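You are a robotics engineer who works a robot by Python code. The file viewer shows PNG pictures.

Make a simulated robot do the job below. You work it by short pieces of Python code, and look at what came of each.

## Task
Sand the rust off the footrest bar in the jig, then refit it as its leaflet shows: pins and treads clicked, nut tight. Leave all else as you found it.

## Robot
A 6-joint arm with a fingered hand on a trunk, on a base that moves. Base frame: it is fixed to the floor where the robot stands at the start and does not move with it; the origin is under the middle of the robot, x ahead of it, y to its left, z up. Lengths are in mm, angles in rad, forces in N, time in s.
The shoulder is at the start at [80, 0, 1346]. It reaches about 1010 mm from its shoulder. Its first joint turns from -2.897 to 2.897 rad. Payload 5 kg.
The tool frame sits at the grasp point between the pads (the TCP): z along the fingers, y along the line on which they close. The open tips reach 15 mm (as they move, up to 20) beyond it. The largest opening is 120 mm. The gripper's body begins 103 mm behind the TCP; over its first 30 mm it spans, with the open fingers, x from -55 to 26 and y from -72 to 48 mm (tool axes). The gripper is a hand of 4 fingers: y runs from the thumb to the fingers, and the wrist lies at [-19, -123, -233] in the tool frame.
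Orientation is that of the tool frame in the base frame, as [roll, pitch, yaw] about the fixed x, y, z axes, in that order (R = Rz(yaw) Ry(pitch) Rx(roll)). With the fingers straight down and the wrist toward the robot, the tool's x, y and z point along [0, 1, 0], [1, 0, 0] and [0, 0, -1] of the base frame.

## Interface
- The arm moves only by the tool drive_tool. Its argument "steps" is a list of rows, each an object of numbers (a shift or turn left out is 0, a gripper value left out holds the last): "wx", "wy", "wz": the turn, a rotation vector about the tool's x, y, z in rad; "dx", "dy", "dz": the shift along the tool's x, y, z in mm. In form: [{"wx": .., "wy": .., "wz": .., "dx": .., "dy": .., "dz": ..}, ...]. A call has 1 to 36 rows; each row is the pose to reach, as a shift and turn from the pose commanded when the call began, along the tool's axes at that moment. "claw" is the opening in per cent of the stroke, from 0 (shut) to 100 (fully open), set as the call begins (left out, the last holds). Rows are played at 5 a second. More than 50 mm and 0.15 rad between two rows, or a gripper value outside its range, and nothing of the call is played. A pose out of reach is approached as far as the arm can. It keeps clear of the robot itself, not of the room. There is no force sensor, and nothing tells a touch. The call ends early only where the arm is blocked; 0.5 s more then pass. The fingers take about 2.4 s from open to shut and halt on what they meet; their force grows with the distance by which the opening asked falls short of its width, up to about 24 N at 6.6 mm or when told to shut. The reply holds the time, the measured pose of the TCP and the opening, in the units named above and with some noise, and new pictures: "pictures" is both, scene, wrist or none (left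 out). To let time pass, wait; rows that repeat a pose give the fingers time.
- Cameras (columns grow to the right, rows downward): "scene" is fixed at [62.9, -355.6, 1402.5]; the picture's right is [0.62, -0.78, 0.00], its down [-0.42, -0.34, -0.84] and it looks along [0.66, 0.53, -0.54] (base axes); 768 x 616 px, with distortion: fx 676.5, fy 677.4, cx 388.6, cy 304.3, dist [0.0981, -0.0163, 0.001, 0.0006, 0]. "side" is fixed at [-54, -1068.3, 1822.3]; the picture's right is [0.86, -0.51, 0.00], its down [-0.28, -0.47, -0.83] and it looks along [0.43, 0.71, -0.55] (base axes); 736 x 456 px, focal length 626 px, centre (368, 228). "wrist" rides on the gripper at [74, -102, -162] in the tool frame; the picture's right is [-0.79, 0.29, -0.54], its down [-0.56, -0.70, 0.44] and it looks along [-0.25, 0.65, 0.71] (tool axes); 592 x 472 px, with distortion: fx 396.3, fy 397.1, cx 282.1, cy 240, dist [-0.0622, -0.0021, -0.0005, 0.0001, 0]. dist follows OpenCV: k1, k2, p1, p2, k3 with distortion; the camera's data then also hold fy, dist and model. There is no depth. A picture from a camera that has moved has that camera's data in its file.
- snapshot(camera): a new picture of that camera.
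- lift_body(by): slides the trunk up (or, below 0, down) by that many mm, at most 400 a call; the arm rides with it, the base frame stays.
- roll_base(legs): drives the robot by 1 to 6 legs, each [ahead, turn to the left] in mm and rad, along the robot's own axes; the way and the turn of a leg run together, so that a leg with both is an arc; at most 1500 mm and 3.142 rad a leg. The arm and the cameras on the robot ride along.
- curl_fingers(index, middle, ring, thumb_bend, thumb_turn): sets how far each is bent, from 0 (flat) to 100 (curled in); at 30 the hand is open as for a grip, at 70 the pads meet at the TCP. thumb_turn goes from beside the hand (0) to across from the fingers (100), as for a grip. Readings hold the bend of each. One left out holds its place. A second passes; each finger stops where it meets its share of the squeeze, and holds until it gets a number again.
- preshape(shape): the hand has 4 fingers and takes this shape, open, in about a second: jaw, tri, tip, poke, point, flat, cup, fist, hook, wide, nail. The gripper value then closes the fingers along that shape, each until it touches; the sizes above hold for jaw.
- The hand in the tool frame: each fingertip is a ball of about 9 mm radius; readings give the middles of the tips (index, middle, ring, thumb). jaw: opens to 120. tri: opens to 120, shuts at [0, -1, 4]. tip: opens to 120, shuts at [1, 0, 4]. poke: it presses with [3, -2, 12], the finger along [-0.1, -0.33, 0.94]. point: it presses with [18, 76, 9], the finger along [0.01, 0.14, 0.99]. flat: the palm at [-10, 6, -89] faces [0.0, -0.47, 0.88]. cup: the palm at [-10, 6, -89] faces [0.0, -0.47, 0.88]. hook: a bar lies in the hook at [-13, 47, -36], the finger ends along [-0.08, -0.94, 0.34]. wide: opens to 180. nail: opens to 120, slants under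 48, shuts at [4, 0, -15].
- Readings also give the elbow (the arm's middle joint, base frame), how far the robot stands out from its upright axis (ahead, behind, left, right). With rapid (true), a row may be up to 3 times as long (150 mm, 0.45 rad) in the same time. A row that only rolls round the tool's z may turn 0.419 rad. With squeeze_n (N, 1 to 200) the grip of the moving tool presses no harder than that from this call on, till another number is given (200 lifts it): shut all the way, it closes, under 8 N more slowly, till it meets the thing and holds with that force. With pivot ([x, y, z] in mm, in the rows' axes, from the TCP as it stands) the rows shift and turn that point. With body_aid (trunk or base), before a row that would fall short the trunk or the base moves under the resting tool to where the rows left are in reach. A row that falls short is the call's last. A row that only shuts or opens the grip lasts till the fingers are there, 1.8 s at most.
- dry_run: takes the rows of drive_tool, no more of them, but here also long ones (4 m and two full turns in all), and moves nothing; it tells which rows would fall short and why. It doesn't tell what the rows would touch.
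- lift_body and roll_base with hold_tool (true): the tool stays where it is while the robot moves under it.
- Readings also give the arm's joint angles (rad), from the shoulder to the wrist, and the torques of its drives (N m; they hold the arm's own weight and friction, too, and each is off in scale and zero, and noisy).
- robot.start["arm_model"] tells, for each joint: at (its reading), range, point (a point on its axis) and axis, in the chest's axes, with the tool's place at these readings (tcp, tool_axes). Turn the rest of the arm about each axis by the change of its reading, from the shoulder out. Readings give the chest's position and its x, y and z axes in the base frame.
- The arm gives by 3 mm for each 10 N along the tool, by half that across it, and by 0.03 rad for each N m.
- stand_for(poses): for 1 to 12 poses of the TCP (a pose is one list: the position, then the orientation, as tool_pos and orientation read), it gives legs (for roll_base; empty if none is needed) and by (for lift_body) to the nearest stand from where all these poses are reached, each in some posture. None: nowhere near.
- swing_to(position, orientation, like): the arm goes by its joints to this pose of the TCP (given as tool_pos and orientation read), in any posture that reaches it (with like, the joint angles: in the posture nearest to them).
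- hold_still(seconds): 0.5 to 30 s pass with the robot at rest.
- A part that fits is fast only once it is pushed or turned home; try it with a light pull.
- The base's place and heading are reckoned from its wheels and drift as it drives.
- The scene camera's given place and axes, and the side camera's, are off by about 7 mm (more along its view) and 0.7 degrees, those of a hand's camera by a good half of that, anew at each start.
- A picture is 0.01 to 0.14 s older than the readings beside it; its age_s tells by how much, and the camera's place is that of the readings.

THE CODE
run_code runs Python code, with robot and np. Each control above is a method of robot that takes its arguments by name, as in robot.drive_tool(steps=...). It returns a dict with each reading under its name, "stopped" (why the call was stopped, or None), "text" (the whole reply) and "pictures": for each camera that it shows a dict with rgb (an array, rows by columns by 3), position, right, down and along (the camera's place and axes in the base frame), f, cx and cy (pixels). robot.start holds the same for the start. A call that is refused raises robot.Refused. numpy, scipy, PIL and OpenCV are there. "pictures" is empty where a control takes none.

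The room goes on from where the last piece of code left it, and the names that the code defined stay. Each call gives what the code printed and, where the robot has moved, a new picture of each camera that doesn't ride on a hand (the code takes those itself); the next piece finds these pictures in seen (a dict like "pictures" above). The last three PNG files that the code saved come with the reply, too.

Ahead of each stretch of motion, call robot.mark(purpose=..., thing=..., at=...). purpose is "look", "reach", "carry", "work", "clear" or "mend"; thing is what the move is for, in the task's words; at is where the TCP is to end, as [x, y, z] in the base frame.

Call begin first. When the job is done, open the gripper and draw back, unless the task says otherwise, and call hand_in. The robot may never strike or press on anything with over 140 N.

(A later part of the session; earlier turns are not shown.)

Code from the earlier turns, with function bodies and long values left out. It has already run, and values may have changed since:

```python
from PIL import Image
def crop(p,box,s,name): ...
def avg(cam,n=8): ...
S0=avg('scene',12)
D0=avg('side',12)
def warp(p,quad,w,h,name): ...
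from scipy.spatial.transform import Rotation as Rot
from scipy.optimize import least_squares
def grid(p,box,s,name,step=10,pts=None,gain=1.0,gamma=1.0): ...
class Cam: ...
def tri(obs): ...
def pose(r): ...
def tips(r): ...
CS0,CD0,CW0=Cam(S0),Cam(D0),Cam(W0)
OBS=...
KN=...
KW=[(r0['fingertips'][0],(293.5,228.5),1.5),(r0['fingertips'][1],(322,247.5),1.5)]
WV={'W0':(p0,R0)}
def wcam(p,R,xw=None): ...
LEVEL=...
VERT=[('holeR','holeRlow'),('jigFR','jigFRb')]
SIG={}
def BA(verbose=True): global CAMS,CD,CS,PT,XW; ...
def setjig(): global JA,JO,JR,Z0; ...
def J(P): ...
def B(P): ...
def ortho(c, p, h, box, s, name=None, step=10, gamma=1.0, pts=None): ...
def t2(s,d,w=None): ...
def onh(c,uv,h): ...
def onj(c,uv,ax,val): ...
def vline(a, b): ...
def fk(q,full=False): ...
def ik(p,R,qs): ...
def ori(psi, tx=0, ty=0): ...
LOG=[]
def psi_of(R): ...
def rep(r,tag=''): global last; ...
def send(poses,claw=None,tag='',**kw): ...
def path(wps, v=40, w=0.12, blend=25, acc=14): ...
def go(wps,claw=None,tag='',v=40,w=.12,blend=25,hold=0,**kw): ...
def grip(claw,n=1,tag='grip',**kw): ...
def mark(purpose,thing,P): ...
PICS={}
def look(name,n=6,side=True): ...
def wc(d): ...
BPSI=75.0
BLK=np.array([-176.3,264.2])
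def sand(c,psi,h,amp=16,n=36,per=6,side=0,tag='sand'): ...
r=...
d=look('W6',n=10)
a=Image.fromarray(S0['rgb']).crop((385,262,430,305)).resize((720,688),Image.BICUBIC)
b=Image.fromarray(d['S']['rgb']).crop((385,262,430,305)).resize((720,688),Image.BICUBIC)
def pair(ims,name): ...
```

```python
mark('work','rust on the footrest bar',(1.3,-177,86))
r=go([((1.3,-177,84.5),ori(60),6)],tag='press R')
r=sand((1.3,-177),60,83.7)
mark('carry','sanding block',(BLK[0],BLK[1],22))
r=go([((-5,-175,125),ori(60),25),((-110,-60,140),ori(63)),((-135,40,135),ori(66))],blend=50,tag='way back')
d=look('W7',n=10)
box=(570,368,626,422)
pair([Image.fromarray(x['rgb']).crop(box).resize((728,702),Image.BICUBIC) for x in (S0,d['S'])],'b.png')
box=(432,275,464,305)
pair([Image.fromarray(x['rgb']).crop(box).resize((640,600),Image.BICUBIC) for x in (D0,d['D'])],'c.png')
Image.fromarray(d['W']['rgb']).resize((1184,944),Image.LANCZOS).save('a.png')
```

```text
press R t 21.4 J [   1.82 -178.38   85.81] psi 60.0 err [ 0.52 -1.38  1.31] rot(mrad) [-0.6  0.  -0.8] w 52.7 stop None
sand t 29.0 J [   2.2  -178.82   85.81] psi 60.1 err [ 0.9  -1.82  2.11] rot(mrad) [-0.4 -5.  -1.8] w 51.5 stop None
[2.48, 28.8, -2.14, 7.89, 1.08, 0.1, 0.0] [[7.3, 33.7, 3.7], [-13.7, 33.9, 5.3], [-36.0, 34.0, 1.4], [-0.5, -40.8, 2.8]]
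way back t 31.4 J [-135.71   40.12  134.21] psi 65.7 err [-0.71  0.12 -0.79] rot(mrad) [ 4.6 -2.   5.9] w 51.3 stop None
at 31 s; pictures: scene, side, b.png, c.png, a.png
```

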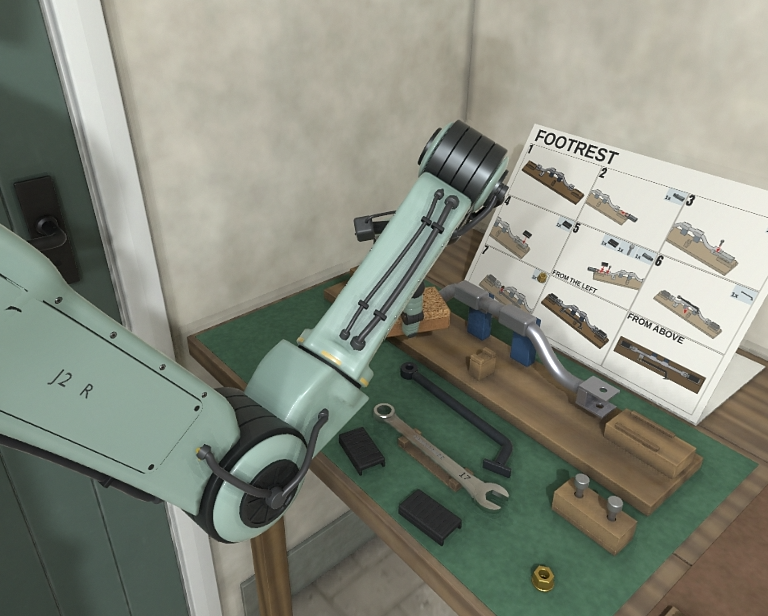

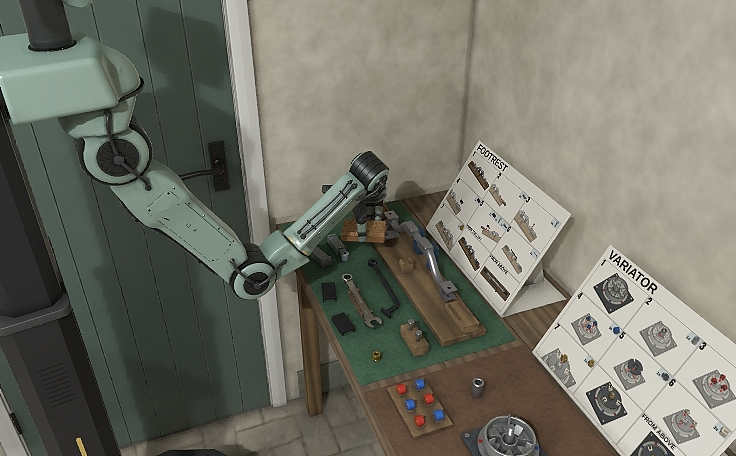

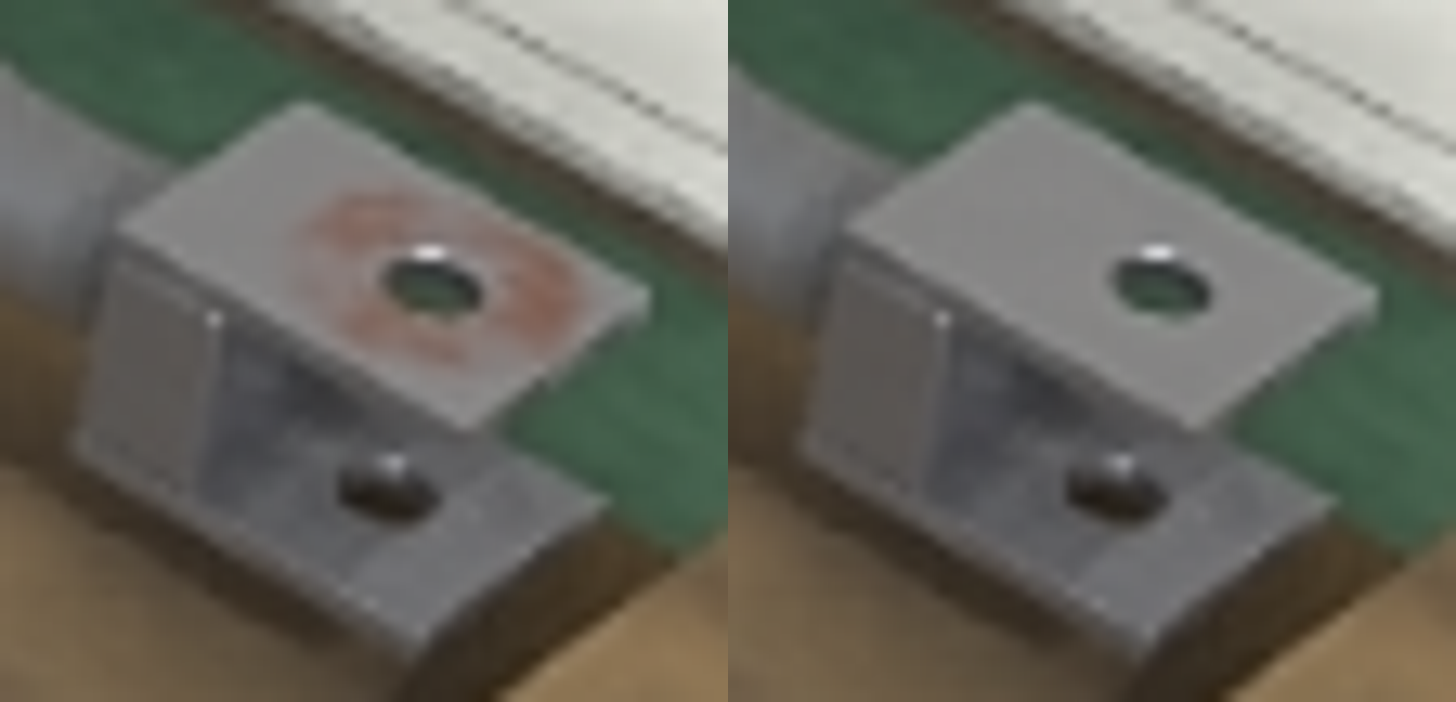

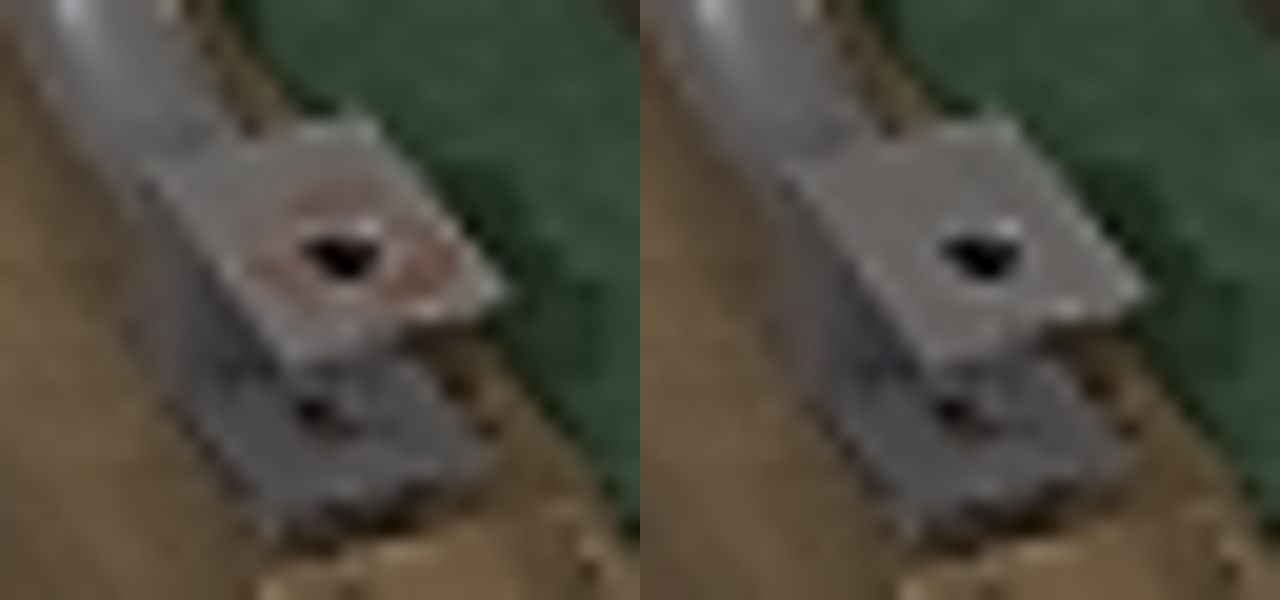

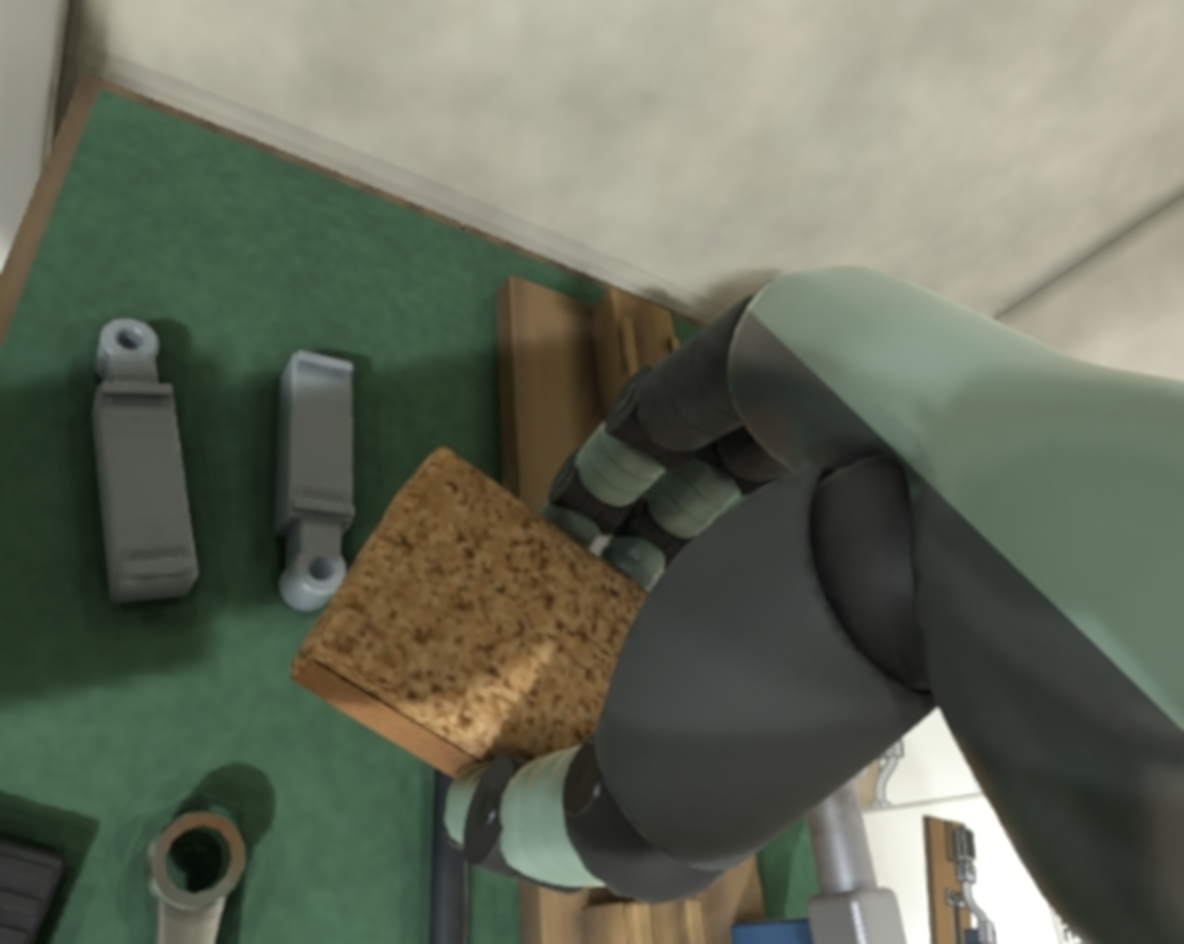

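```python
def redmap(p,box,s=10):
    a=p['rgb'][box[1]:box[3],box[0]:box[2]].astype(float); m=(a[...,0]-a[...,1])
    return Image.fromarray(np.clip(128+m*10,0,255).astype(np.uint8)).resize(((box[2]-box[0])*s,(box[3]-box[1])*s),Image.NEAREST).convert('RGB')
pair([redmap(S0,(575,372,622,404),8),redmap(PICS['W7']['S'],(575,372,622,404),8),redmap(S0,(388,267,424,290),10),redmap(PICS['W6']['S'],(388,267,424,290),10)],'a.png')
grid(PICS['W7']['W'],(30,30,330,470),3.4,'b.png',20)
grid(PICS['W6']['W'],(40,0,300,220),6,'c.png',10,gamma=.8)
```

```text
at 31 s; pictures: a.png, b.png, c.png
```

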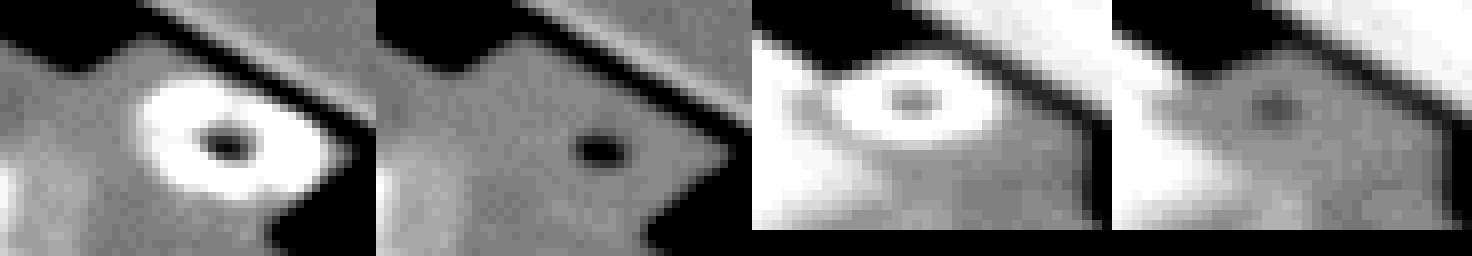

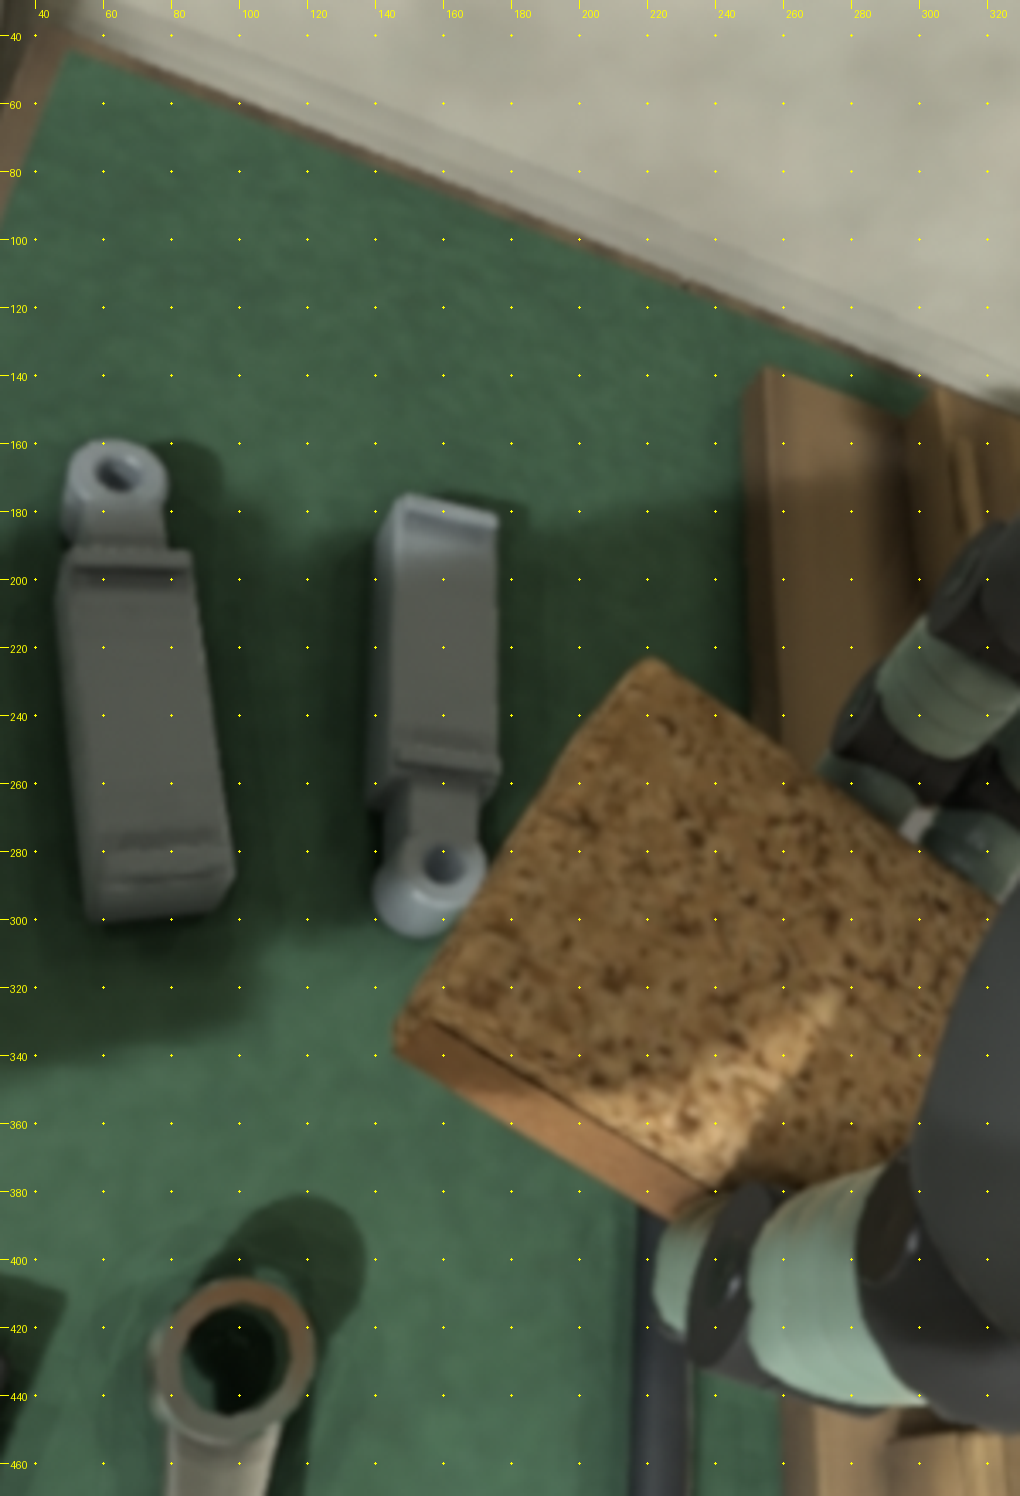

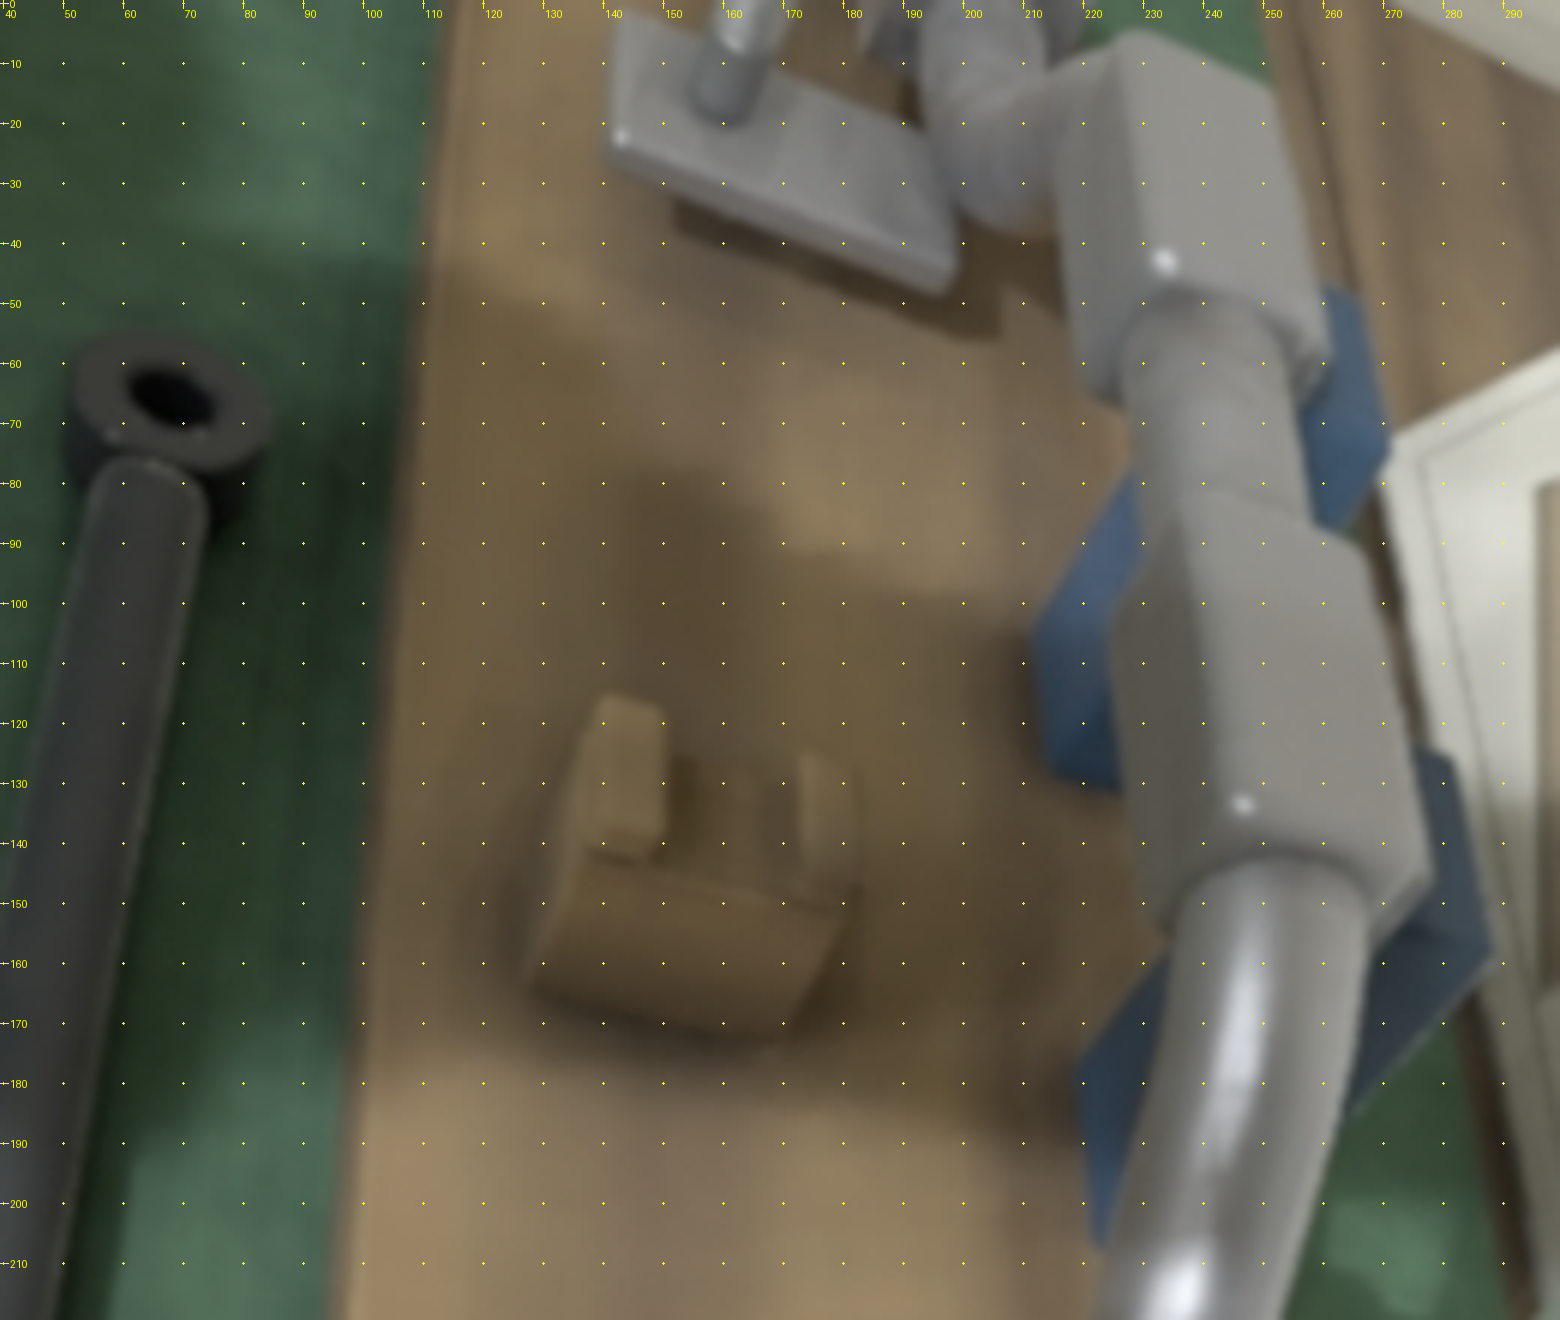

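```python
def addw(name,obs):
    WV[name]=pose(PICS[name]['r'])
    for k,uv in obs.items(): OBS.setdefault(k,{})[name]=uv
OBS['matFL']={'W0':(187,302)}
OBS['plate']={'S':(412.9,322.6)}
OBS['studb']={'S':(413.0,313.8)}
OBS['cradb']={'S':(478.6,380.3)}
OBS['leafBL']={'D':(425.5,228)}
addw('W1',{'matFL':(69.3,220.7)})
addw('W2',{'matFL':(93.5,154.3)})
addw('W3',{'jigFL':(99.5,198.3),'bLFL':(187.3,200.3)})
addw('W5',{'jigFL':(103,184),'bLFL':(191,187)})
addw('W6',{'eye':(68.2,65.9),'plate':(142.5,22.5),'studb':(160.3,15),'cradb':(127,164.5),'leafBL':(270,73)})
addw('W7',{'matFL':(49.5,44.7),'pegBh':(64.3,168.7),'pegAh':(160.3,284.0),'ring':(99.0,429),'jigFL':(255,137.3),'bLFL':(306,144)})
SIG.update({'ring':1.,'cradb':1.,'leafBL':1.,'plate':.8,'jigFL':.8,'bLFL':.8})
LEVEL[0].append('matFL'); LEVEL[2].append('cradb'); LEVEL.append(['plate','studb'])
import inspect
def BA(verbose=True):
    names=[k for k in OBS if len(OBS[k])>1]; wv=list(WV)
    c0={'S':CS0,'D':CD0}; c0.update({k:wcam(*WV[k]) for k in wv})
    P0=np.array([tri([(c0[c],uv) for c,uv in OBS[k].items()]) for k in names])
    ix={k:i for i,k in enumerate(names)}
    n0=18+6*len(wv)
    def mk(x):
        c={'S':CS0.adj(x[:6]),'D':CD0.adj(x[6:12])}
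        for i,k in enumerate(wv):
            p,R=WV[k]; e=x[18+6*i:24+6*i]
            c[k]=wcam(p+e[:3],R@Rot.from_rotvec(e[3:]).as_matrix(),x[12:18])
        return c
    byc={}
    for k in names:
        for cn,uv in OBS[k].items(): byc.setdefault(cn,[]).append((ix[k],uv[0],uv[1],SIG.get(k,.5)*(1 if cn in 'SD' else 1.4)))
    byc={k:np.array(v) for k,v in byc.items()}
    def f(x):
        c=mk(x); P=x[n0:].reshape(-1,3); r=[]
        r+=list(x[:6]/[5,5,9,.009,.009,.009])+list(x[6:12]/[5,5,9,.009,.009,.009])+list(x[12:18]/[3,3,5,.006,.006,.006])
        for i in range(len(wv)): r+=list(x[18+6*i:24+6*i]/[.5,.5,.5,.002,.002,.002])
        for cn,a in byc.items(): r+=list(((c[cn].proj(P[a[:,0].astype(int)])-a[:,1:3])/a[:,3:]).ravel())
        for cn,Q,uv,s in KN: r+=list((c[cn].proj(Q)-uv)/s)
        cw=wcam(np.zeros(3),np.eye(3),x[12:18])
        for Q,uv,s in KW: r+=list((cw.proj(Q)-uv)/s)
        for L in LEVEL:
            z=np.array([P[ix[k],2] for k in L]); r+=list((z-z.mean())/.6)
        for a,b in VERT: r+=list((P[ix[a],:2]-P[ix[b],:2])/.5)
        return np.array(r)
    x0=np.r_[np.zeros(n0),P0.ravel()]
    xs=np.r_[np.tile([1,1,1,.001,.001,.001],n0//6),np.ones(P0.size)]
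    s=least_squares(f,x0,x_scale=xs,loss='soft_l1',f_scale=2.)
    global CS,CD,XW,PT,CAMS,WE
    CAMS=mk(s.x); CS,CD,XW=CAMS['S'],CAMS['D'],s.x[12:18]; PT={k:s.x[n0:].reshape(-1,3)[ix[k]] for k in names}
    WE={k:s.x[18+6*i:24+6*i] for i,k in enumerate(wv)}
    cov=np.linalg.inv(s.jac.T@s.jac); sd=np.sqrt(np.diag(cov))
    print('cost',s.cost); print(s.x[:18].reshape(3,6)*[1,1,1,57.3,57.3,57.3])
    if verbose:
        for k in names: print(k,J(PT[k]),sd[n0+3*ix[k]:n0+3*ix[k]+3].round(1),{c:np.round(CAMS[c].proj(PT[k])-uv,1).tolist() for c,uv in OBS[k].items()})
        for k in wv: print(k,WE[k]*[1,1,1,1e3,1e3,1e3])
BA()
```

```text
cost 18.170995603582256
[[ -3.21   2.43 -10.61  -0.03   0.2   -0.59]
 [  4.08   2.03  -3.23   0.13   0.32   0.12]
 [  2.71  -2.08   0.36  -0.04   0.08   0.7 ]]
holeR [  -0.9  -184.37   66.7 ] [2.2 1.6 2. ] {'S': [0.1, 0.1], 'D': [-0.2, -0.2]}
holeRlow [  -0.95 -184.36   41.92] [2.2 1.6 2.1] {'S': [-0.0, -0.0], 'D': [0.2, 0.1]}
holeL [  0.33 178.89  66.74] [2.5 2.2 2.1] {'S': [-0.0, 0.1], 'D': [0.1, -0.2]}
pegAh [-165.93  102.05   21.98] [1.4 1.3 1.9] {'S': [0.2, -0.1], 'D': [0.3, -0.0], 'W7': [-0.4, -0.2]}
pegBh [-247.01  182.42   22.11] [1.3 1.6 1.9] {'S': [-0.3, 0.1], 'D': [0.2, -0.3], 'W7': [0.1, 0.2]}
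pegBc [-230.63   88.86   -0.79] [1.3 1.6 1.4] {'S': [0.1, -0.0], 'D': [-0.2, -0.0]}
eye [-104.37   53.01   13.18] [1.5 1.8 2. ] {'S': [0.1, 0.1], 'D': [-0.2, 0.2], 'W6': [0.1, -0.2]}
ring [-196.6     1.58   21.32] [1.5 1.2 2. ] {'S': [0.2, 0.3], 'D': [-0.1, -0.0], 'W0': [0.4, -0.1], 'W7': [-0.1, -0.3]}
nut [-228.22 -275.79   11.31] [2.2 1.8 2.6] {'S': [-0.0, 0.0], 'D': [0.0, -0.0]}
pin1 [-130.02 -246.23   51.79] [2.1 1.7 2. ] {'S': [-0.0, 0.0], 'D': [0.1, -0.0]}
pin2 [-129.69 -286.03   51.73] [2.1 1.7 2. ] {'S': [0.0, -0.1], 'D': [-0.1, 0.0]}
jigFR [ -73.55 -300.57   16.59] [1.8 1.7 1.6] {'S': [0.0, -0.0], 'D': [0.4, -0.2]}
jigFRb [ -73.38 -300.6    -0.38] [1.8 1.7 1.4] {'S': [-0.3, 0.3], 'D': [0.3, 0.1]}
jigBR [  39.11 -301.56   16.64] [2.2 1.8 1.7] {'S': [0.1, -0.0], 'D': [-0.1, -0.0]}
jigFL [-72.83 296.44  16.75] [1.2 1.4 1.6] {'S': [-0.2, 0.3], 'D': [-0.0, -0.3], 'W3': [0.7, 0.6], 'W5': [-0.5, -0.7], 'W7': [-0.1, 0.3]}
bRFR [ -20.53 -296.42   39.16] [2.1 1.7 1.8] {'S': [0.1, 0.2], 'D': [-0.0, -0.5]}
bRBR [  21.64 -296.77   39.19] [2.2 1.7 1.8] {'S': [0.1, -0.0], 'D': [-0.1, -0.0]}
bRFL [ -20.97 -206.55   39.37] [2.  1.7 1.8] {'S': [-0.2, 0.1], 'D': [0.3, 0.1]}
bLFL [-19.2  292.06  39.24] [1.4 1.5 1.8] {'S': [0.3, 0.4], 'D': [0.2, -0.6], 'W3': [-0.3, 0.7], 'W5': [0.2, -0.9], 'W7': [-0.2, -0.1]}
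leafTL [258.87 156.29 262.99] [2.5 1.6 1.9] {'S': [-0.2, -0.3], 'D': [0.2, 0.4], 'W0': [-0.0, 0.1]}
leafBR [ 108.18 -261.99   -1.88] [2.9 1.8 2.6] {'S': [0.0, -0.0], 'D': [-0.0, 0.1]}
matBL [100.89 337.27  -0.95] [1.9 1.4 1.4] {'S': [0.2, -0.2], 'D': [-0.5, -0.1], 'W0': [0.2, -0.0]}
stud [-42.21 112.61  74.56] [3.7 3.2 3.2] {'S': [-0.0, -0.0], 'D': [-0.0, 0.1]}
seam [ -95.89 -341.97   -0.9 ] [1.9 1.7 1.4] {'S': [0.2, -0.2], 'D': [-0.5, 0.0]}
tr1 [-277.86  -47.69   -0.67] [1.3 1.6 1.4] {'S': [-0.1, -0.1], 'D': [0.2, 0.3]}
tr2 [-274.93 -180.3    -0.72] [1.4 1.6 1.4] {'S': [-0.0, -0.0], 'D': [0.0, 0.1]}
pinblk [-145.92 -305.33   -0.72] [1.7 1.7 1.4] {'S': [-0.0, -0.0], 'D': [0.0, 0.0]}
jaw1 [-201.87 -197.57   18.4 ] [2.4 1.9 2.9] {'S': [0.0, -0.2], 'D': [-0.2, 0.5]}
matFL [-288.72  338.22   -0.77] [1.  0.9 1.2] {'W0': [-0.2, 0.1], 'W1': [0.1, 0.5], 'W2': [0.0, -0.1], 'W7': [0.0, -0.5]}
plate [-55.56  96.42  45.4 ] [1.9 2.3 2. ] {'S': [0.7, 0.1], 'W6': [-0.1, -0.9]}
studb [-40.14 114.52  45.81] [1.8 2.1 1.9] {'S': [-0.2, -0.1], 'W6': [-0.0, 0.5]}
cradb [-56.5  -35.09  16.81] [1.5 1.6 1.7] {'S': [-0.5, 0.7], 'W6': [0.6, 0.0]}
leafBL [100.33 144.48  12.91] [29.5 36.7 27.9] {'D': [-0.3, -0.2], 'W6': [0.1, 0.2]}
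W0 [-0.09 -0.04 -0.02  0.31 -0.09  0.52]
W1 [ 0.19 -0.29 -0.16  0.38 -0.78 -0.17]
W2 [-0.02  0.07  0.06 -0.06  0.14  0.09]
W3 [ 0.15 -0.34 -0.18  0.37 -0.65  0.13]
W5 [-0.11  0.4   0.24 -0.48  0.68 -0.06]
W6 [ 0.16  0.02  0.06 -0.13  0.09  0.65]
W7 [-0.29  0.24  0.01 -0.33  1.26 -0.33]
at 31 s; pictures: none, as the robot has not moved
```

```python
r=go([((-170,250,95),ori(74)),((BLK[0],BLK[1]+1.5,60),ori(BPSI)),((BLK[0],BLK[1]+1.5,19.7),ori(BPSI),12)],blend=40,tag='block down')
mark('clear','sanding block',(BLK[0],BLK[1],70))
r=grip(62,2)
d=PICS['W7']
ortho(wc('W7'),d['W'],22,(-275,-140,70,215),9,'a.png',10,gamma=.8)
ortho(CS,S0,22,(-275,-140,70,215),9,'b.png',10,gamma=.8)
```

```text
block down t 34.1 J [-173.75  274.26   40.31] psi 74.8 err [ 2.55  8.56 20.61] rot(mrad) [-46.6  -5.1   3.9] w 31.1 stop None
grip t 35.8 J [-176.88  263.99   19.71] psi 74.7 err [-0.58 -1.71  0.01] rot(mrad) [-0.6 -1.   6. ] w 78.0 stop None
 tips [[6.8, 45.9, 5.3], [-14.4, 45.5, 4.8], [-35.8, 47.8, 0.1], [-0.6, -48.8, 3.7]] bend [45.0, 45.0, 45.0, 43.0, 99.0]
at 36 s; pictures: scene, side, a.png, b.png
```

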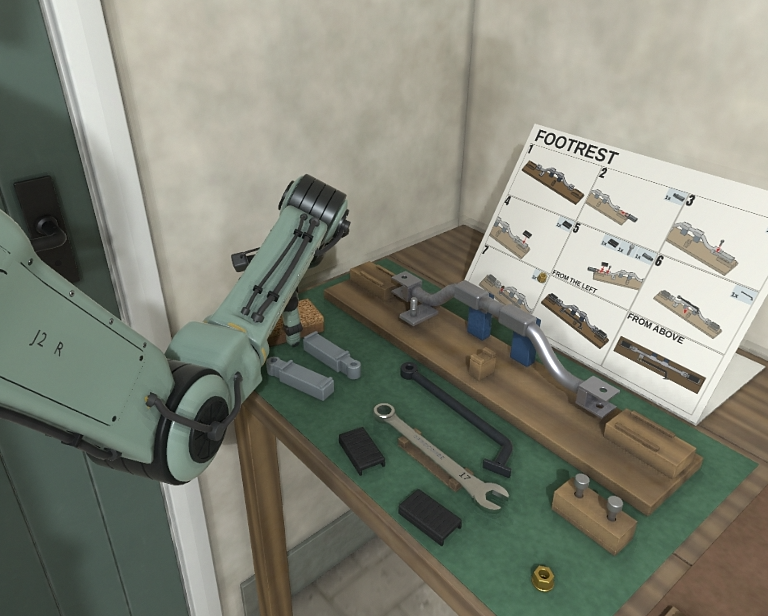

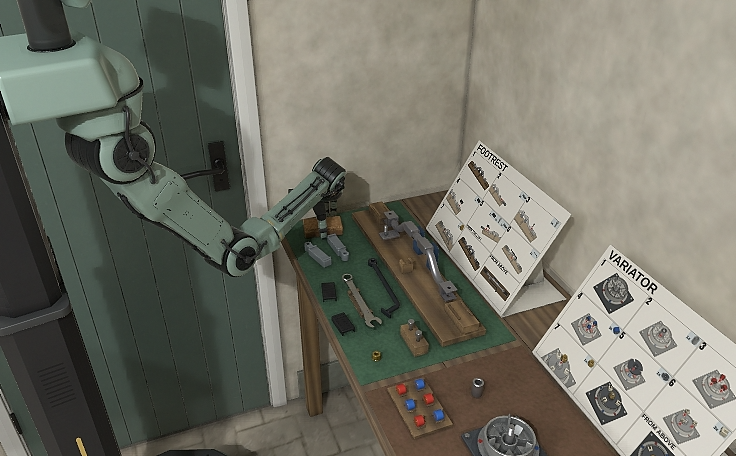

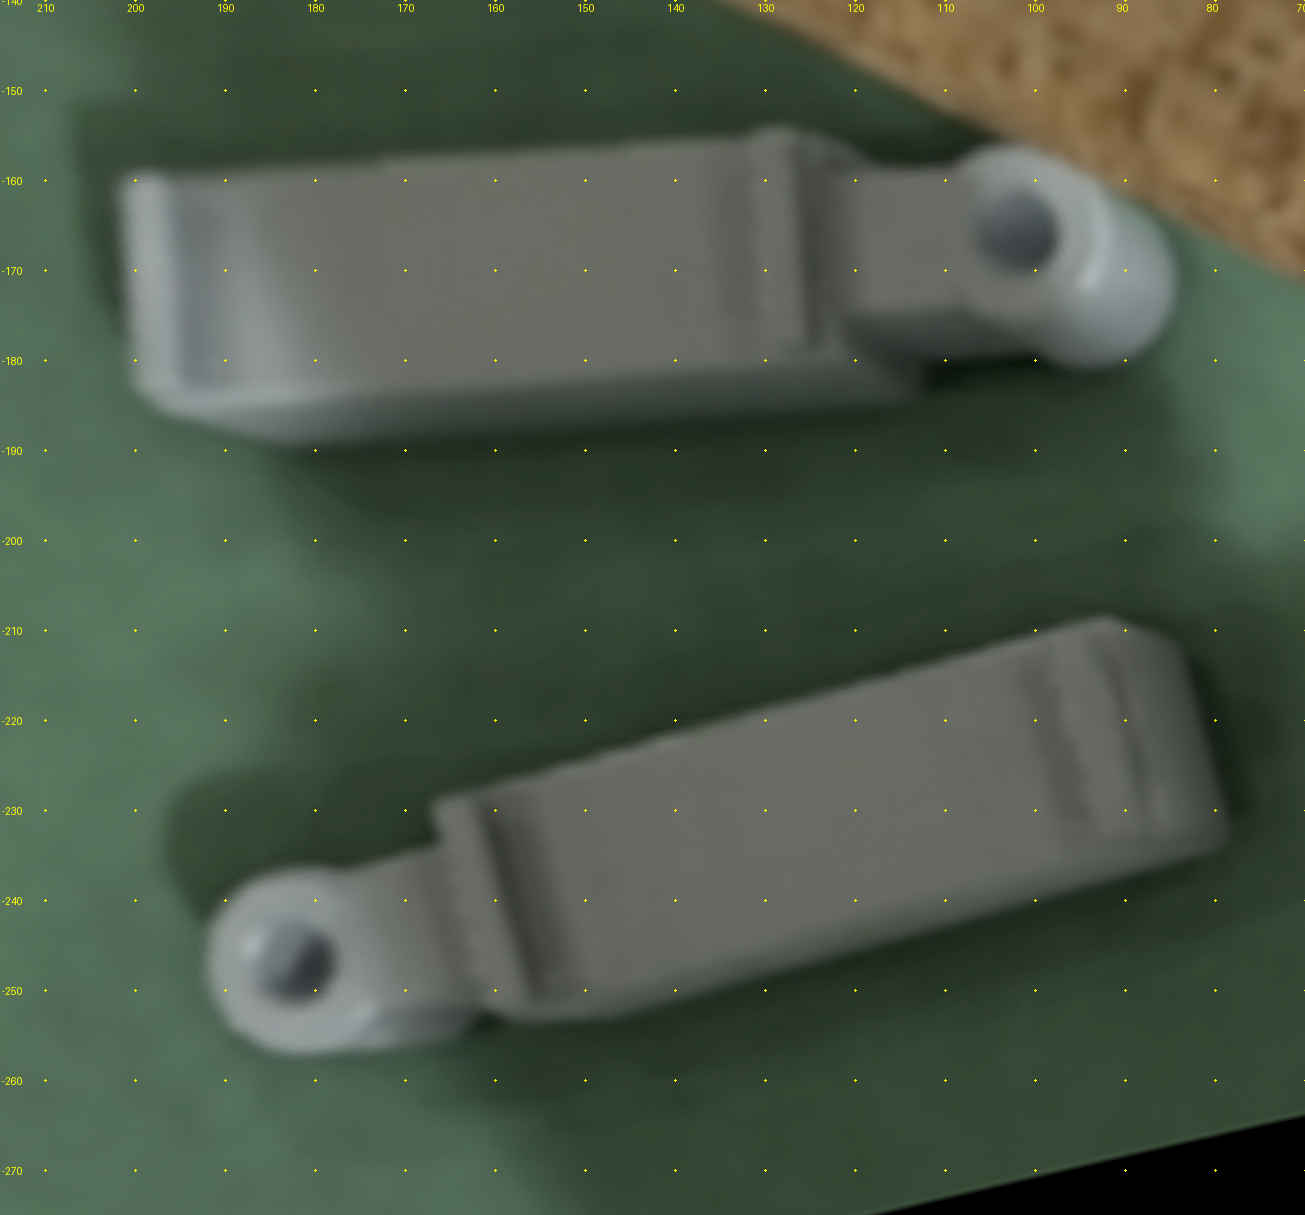

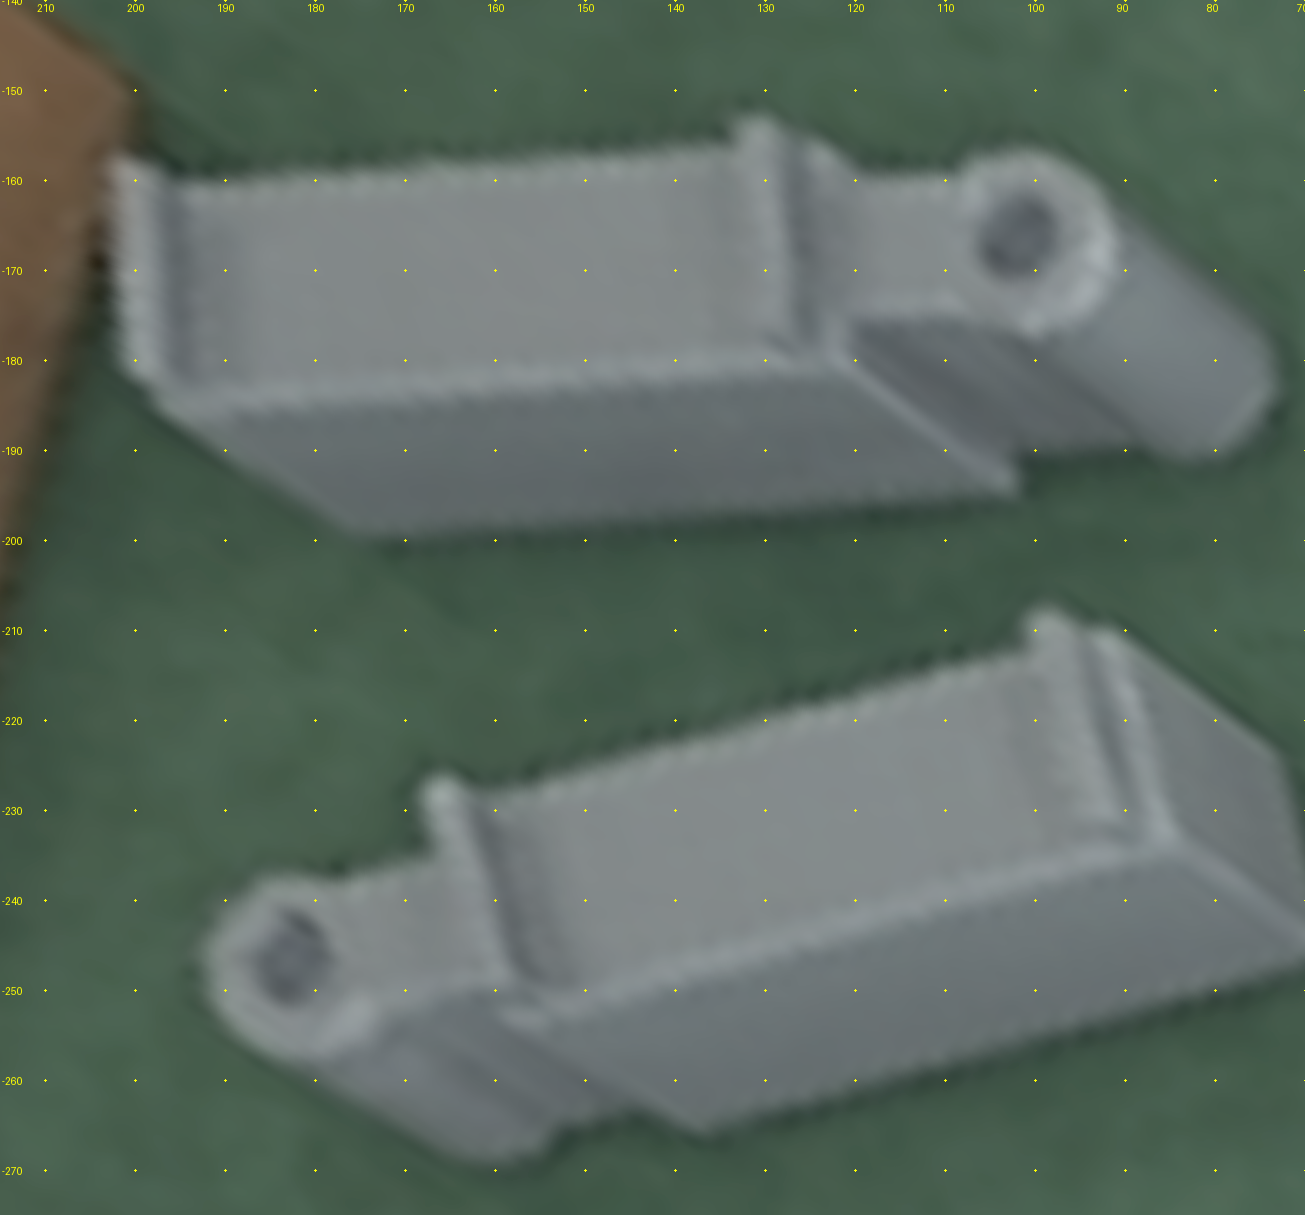

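```python
for t in LOG[-3:]: print(t[0],t[3])
d=look('W8')
pair([Image.fromarray(x['W']['rgb']) for x in (PICS['W2'],d)],'a.png')
box=(290,180,400,275)
pair([Image.fromarray(x['rgb']).crop(box).resize((770,665),Image.BICUBIC) for x in (PICS['W2']['D'],d['D'])],'b.png')
box=(250,270,380,410)
pair([Image.fromarray(x['rgb']).crop(box).resize((780,840),Image.BICUBIC) for x in (PICS['W2']['S'],d['S'])],'c.png')
```

```text
way back {'stopped': None, 'time': 31.4, 'tool_pos': [637.8, 84.9, 933.6], 'orientation': [-3.137, 0.002, 2.549], 'gripper_width': 51.3, 'shape': 'jaw', 'bend': [53.0, 53.0, 54.0, 54.0, 100.0], 'fingertips': [[8.4, 34.0, 5.2], [-13.7, 33.9, 5.3], [-36.0, 34.0, 1.4], [0.8, -39.9, 4.1]], 'joint angles': [0.056, 0.447, 0.0, 1.765, 0.559, -1.805, -0.789], 'joint torques': [2.76, 24.74, -1.96, 9.33, 1.2, 0.99, 0.01], 'elbow': [292.3, -9.6, 993.7], "joints allow a turn about the tool's z of": [2.094, -0.524], 'trunk travel left (down, up)': [-625.0, 215.0], 'robot x, y, heading': [0.4, 0.4, -0.004], 'stands out': [718.0, 296.0, 338.0, 338.0], 'chest position': [-0.5, 0.0, 1346.6], 'chest axes': [[1.0, -0.0001, -0.0001], [0.0001, 1.0, -0.0001], [0.0001, 0.0001, 1.0]]}
block down {'stopped': None, 'time': 34.1, 'tool_pos': [639.4, 322.1, 839.7], 'orientation': [3.095, 0.005, 2.708], 'gripper_width': 31.1, 'shape': 'jaw', 'bend': [68.0, 63.0, 61.0, 65.0, 100.0], 'fingertips': [[7.4, 17.6, 0.9], [-13.0, 21.9, 1.8], [-35.8, 24.8, -0.5], [3.4, -3.1, -3.8]], 'joint angles': [-0.353, 0.475, 0.0, 1.398, 0.475, -1.367, -0.761], 'joint torques': [5.84, -1.35, -2.27, -4.31, -5.51, -3.39, -0.57], 'elbow': [288.0, 76.1, 1002.8], "joints allow a turn about the tool's z of": [2.618, -1.047], 'trunk travel left (down, up)': [-625.0, 215.0], 'robot x, y, heading': [0.4, 0.4, -0.004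], 'stands out': [712.0, 296.0, 382.0, 338.0], 'chest position': [-4.3, -1.5, 1345.5], 'chest axes': [[1.0, 0.0007, 0.0027], [-0.0007, 1.0, 0.0006], [-0.0027, -0.0006, 1.0]]}
grip {'stopped': None, 'time': 35.8, 'tool_pos': [634.6, 312.5, 819.1], 'orientation': [3.141, 0.001, 2.706], 'gripper_width': 78.0, 'shape': 'jaw', 'bend': [45.0, 45.0, 45.0, 43.0, 99.0], 'fingertips': [[6.8, 45.9, 5.3], [-14.4, 45.5, 4.8], [-35.8, 47.8, 0.1], [-0.6, -48.8, 3.7]], 'joint angles': [-0.358, 0.466, 0.0, 1.374, 0.445, -1.368, -0.764], 'joint torques': [3.36, 27.7, -2.07, 10.19, 1.22, 0.96, 0.01], 'elbow': [280.3, 74.7, 997.9], "joints allow a turn about the tool's z of": [2.618, -1.047], 'trunk travel left (down, up)': [-625.0, 215.0], 'robot x, y, heading': [0.3, 0.4, -0.004], 'stands out': [712.0, 296.0, 389.0, 338.0], 'chest position': [-0.4, 0.3, 1345.7], 'chest axes': [[1.0, -0.0004, 0.0001], [0.0004, 1.0, -0.0001], [-0.0001, 0.0001, 1.0]]}
at 36 s; pictures: a.png, b.png, c.png
```

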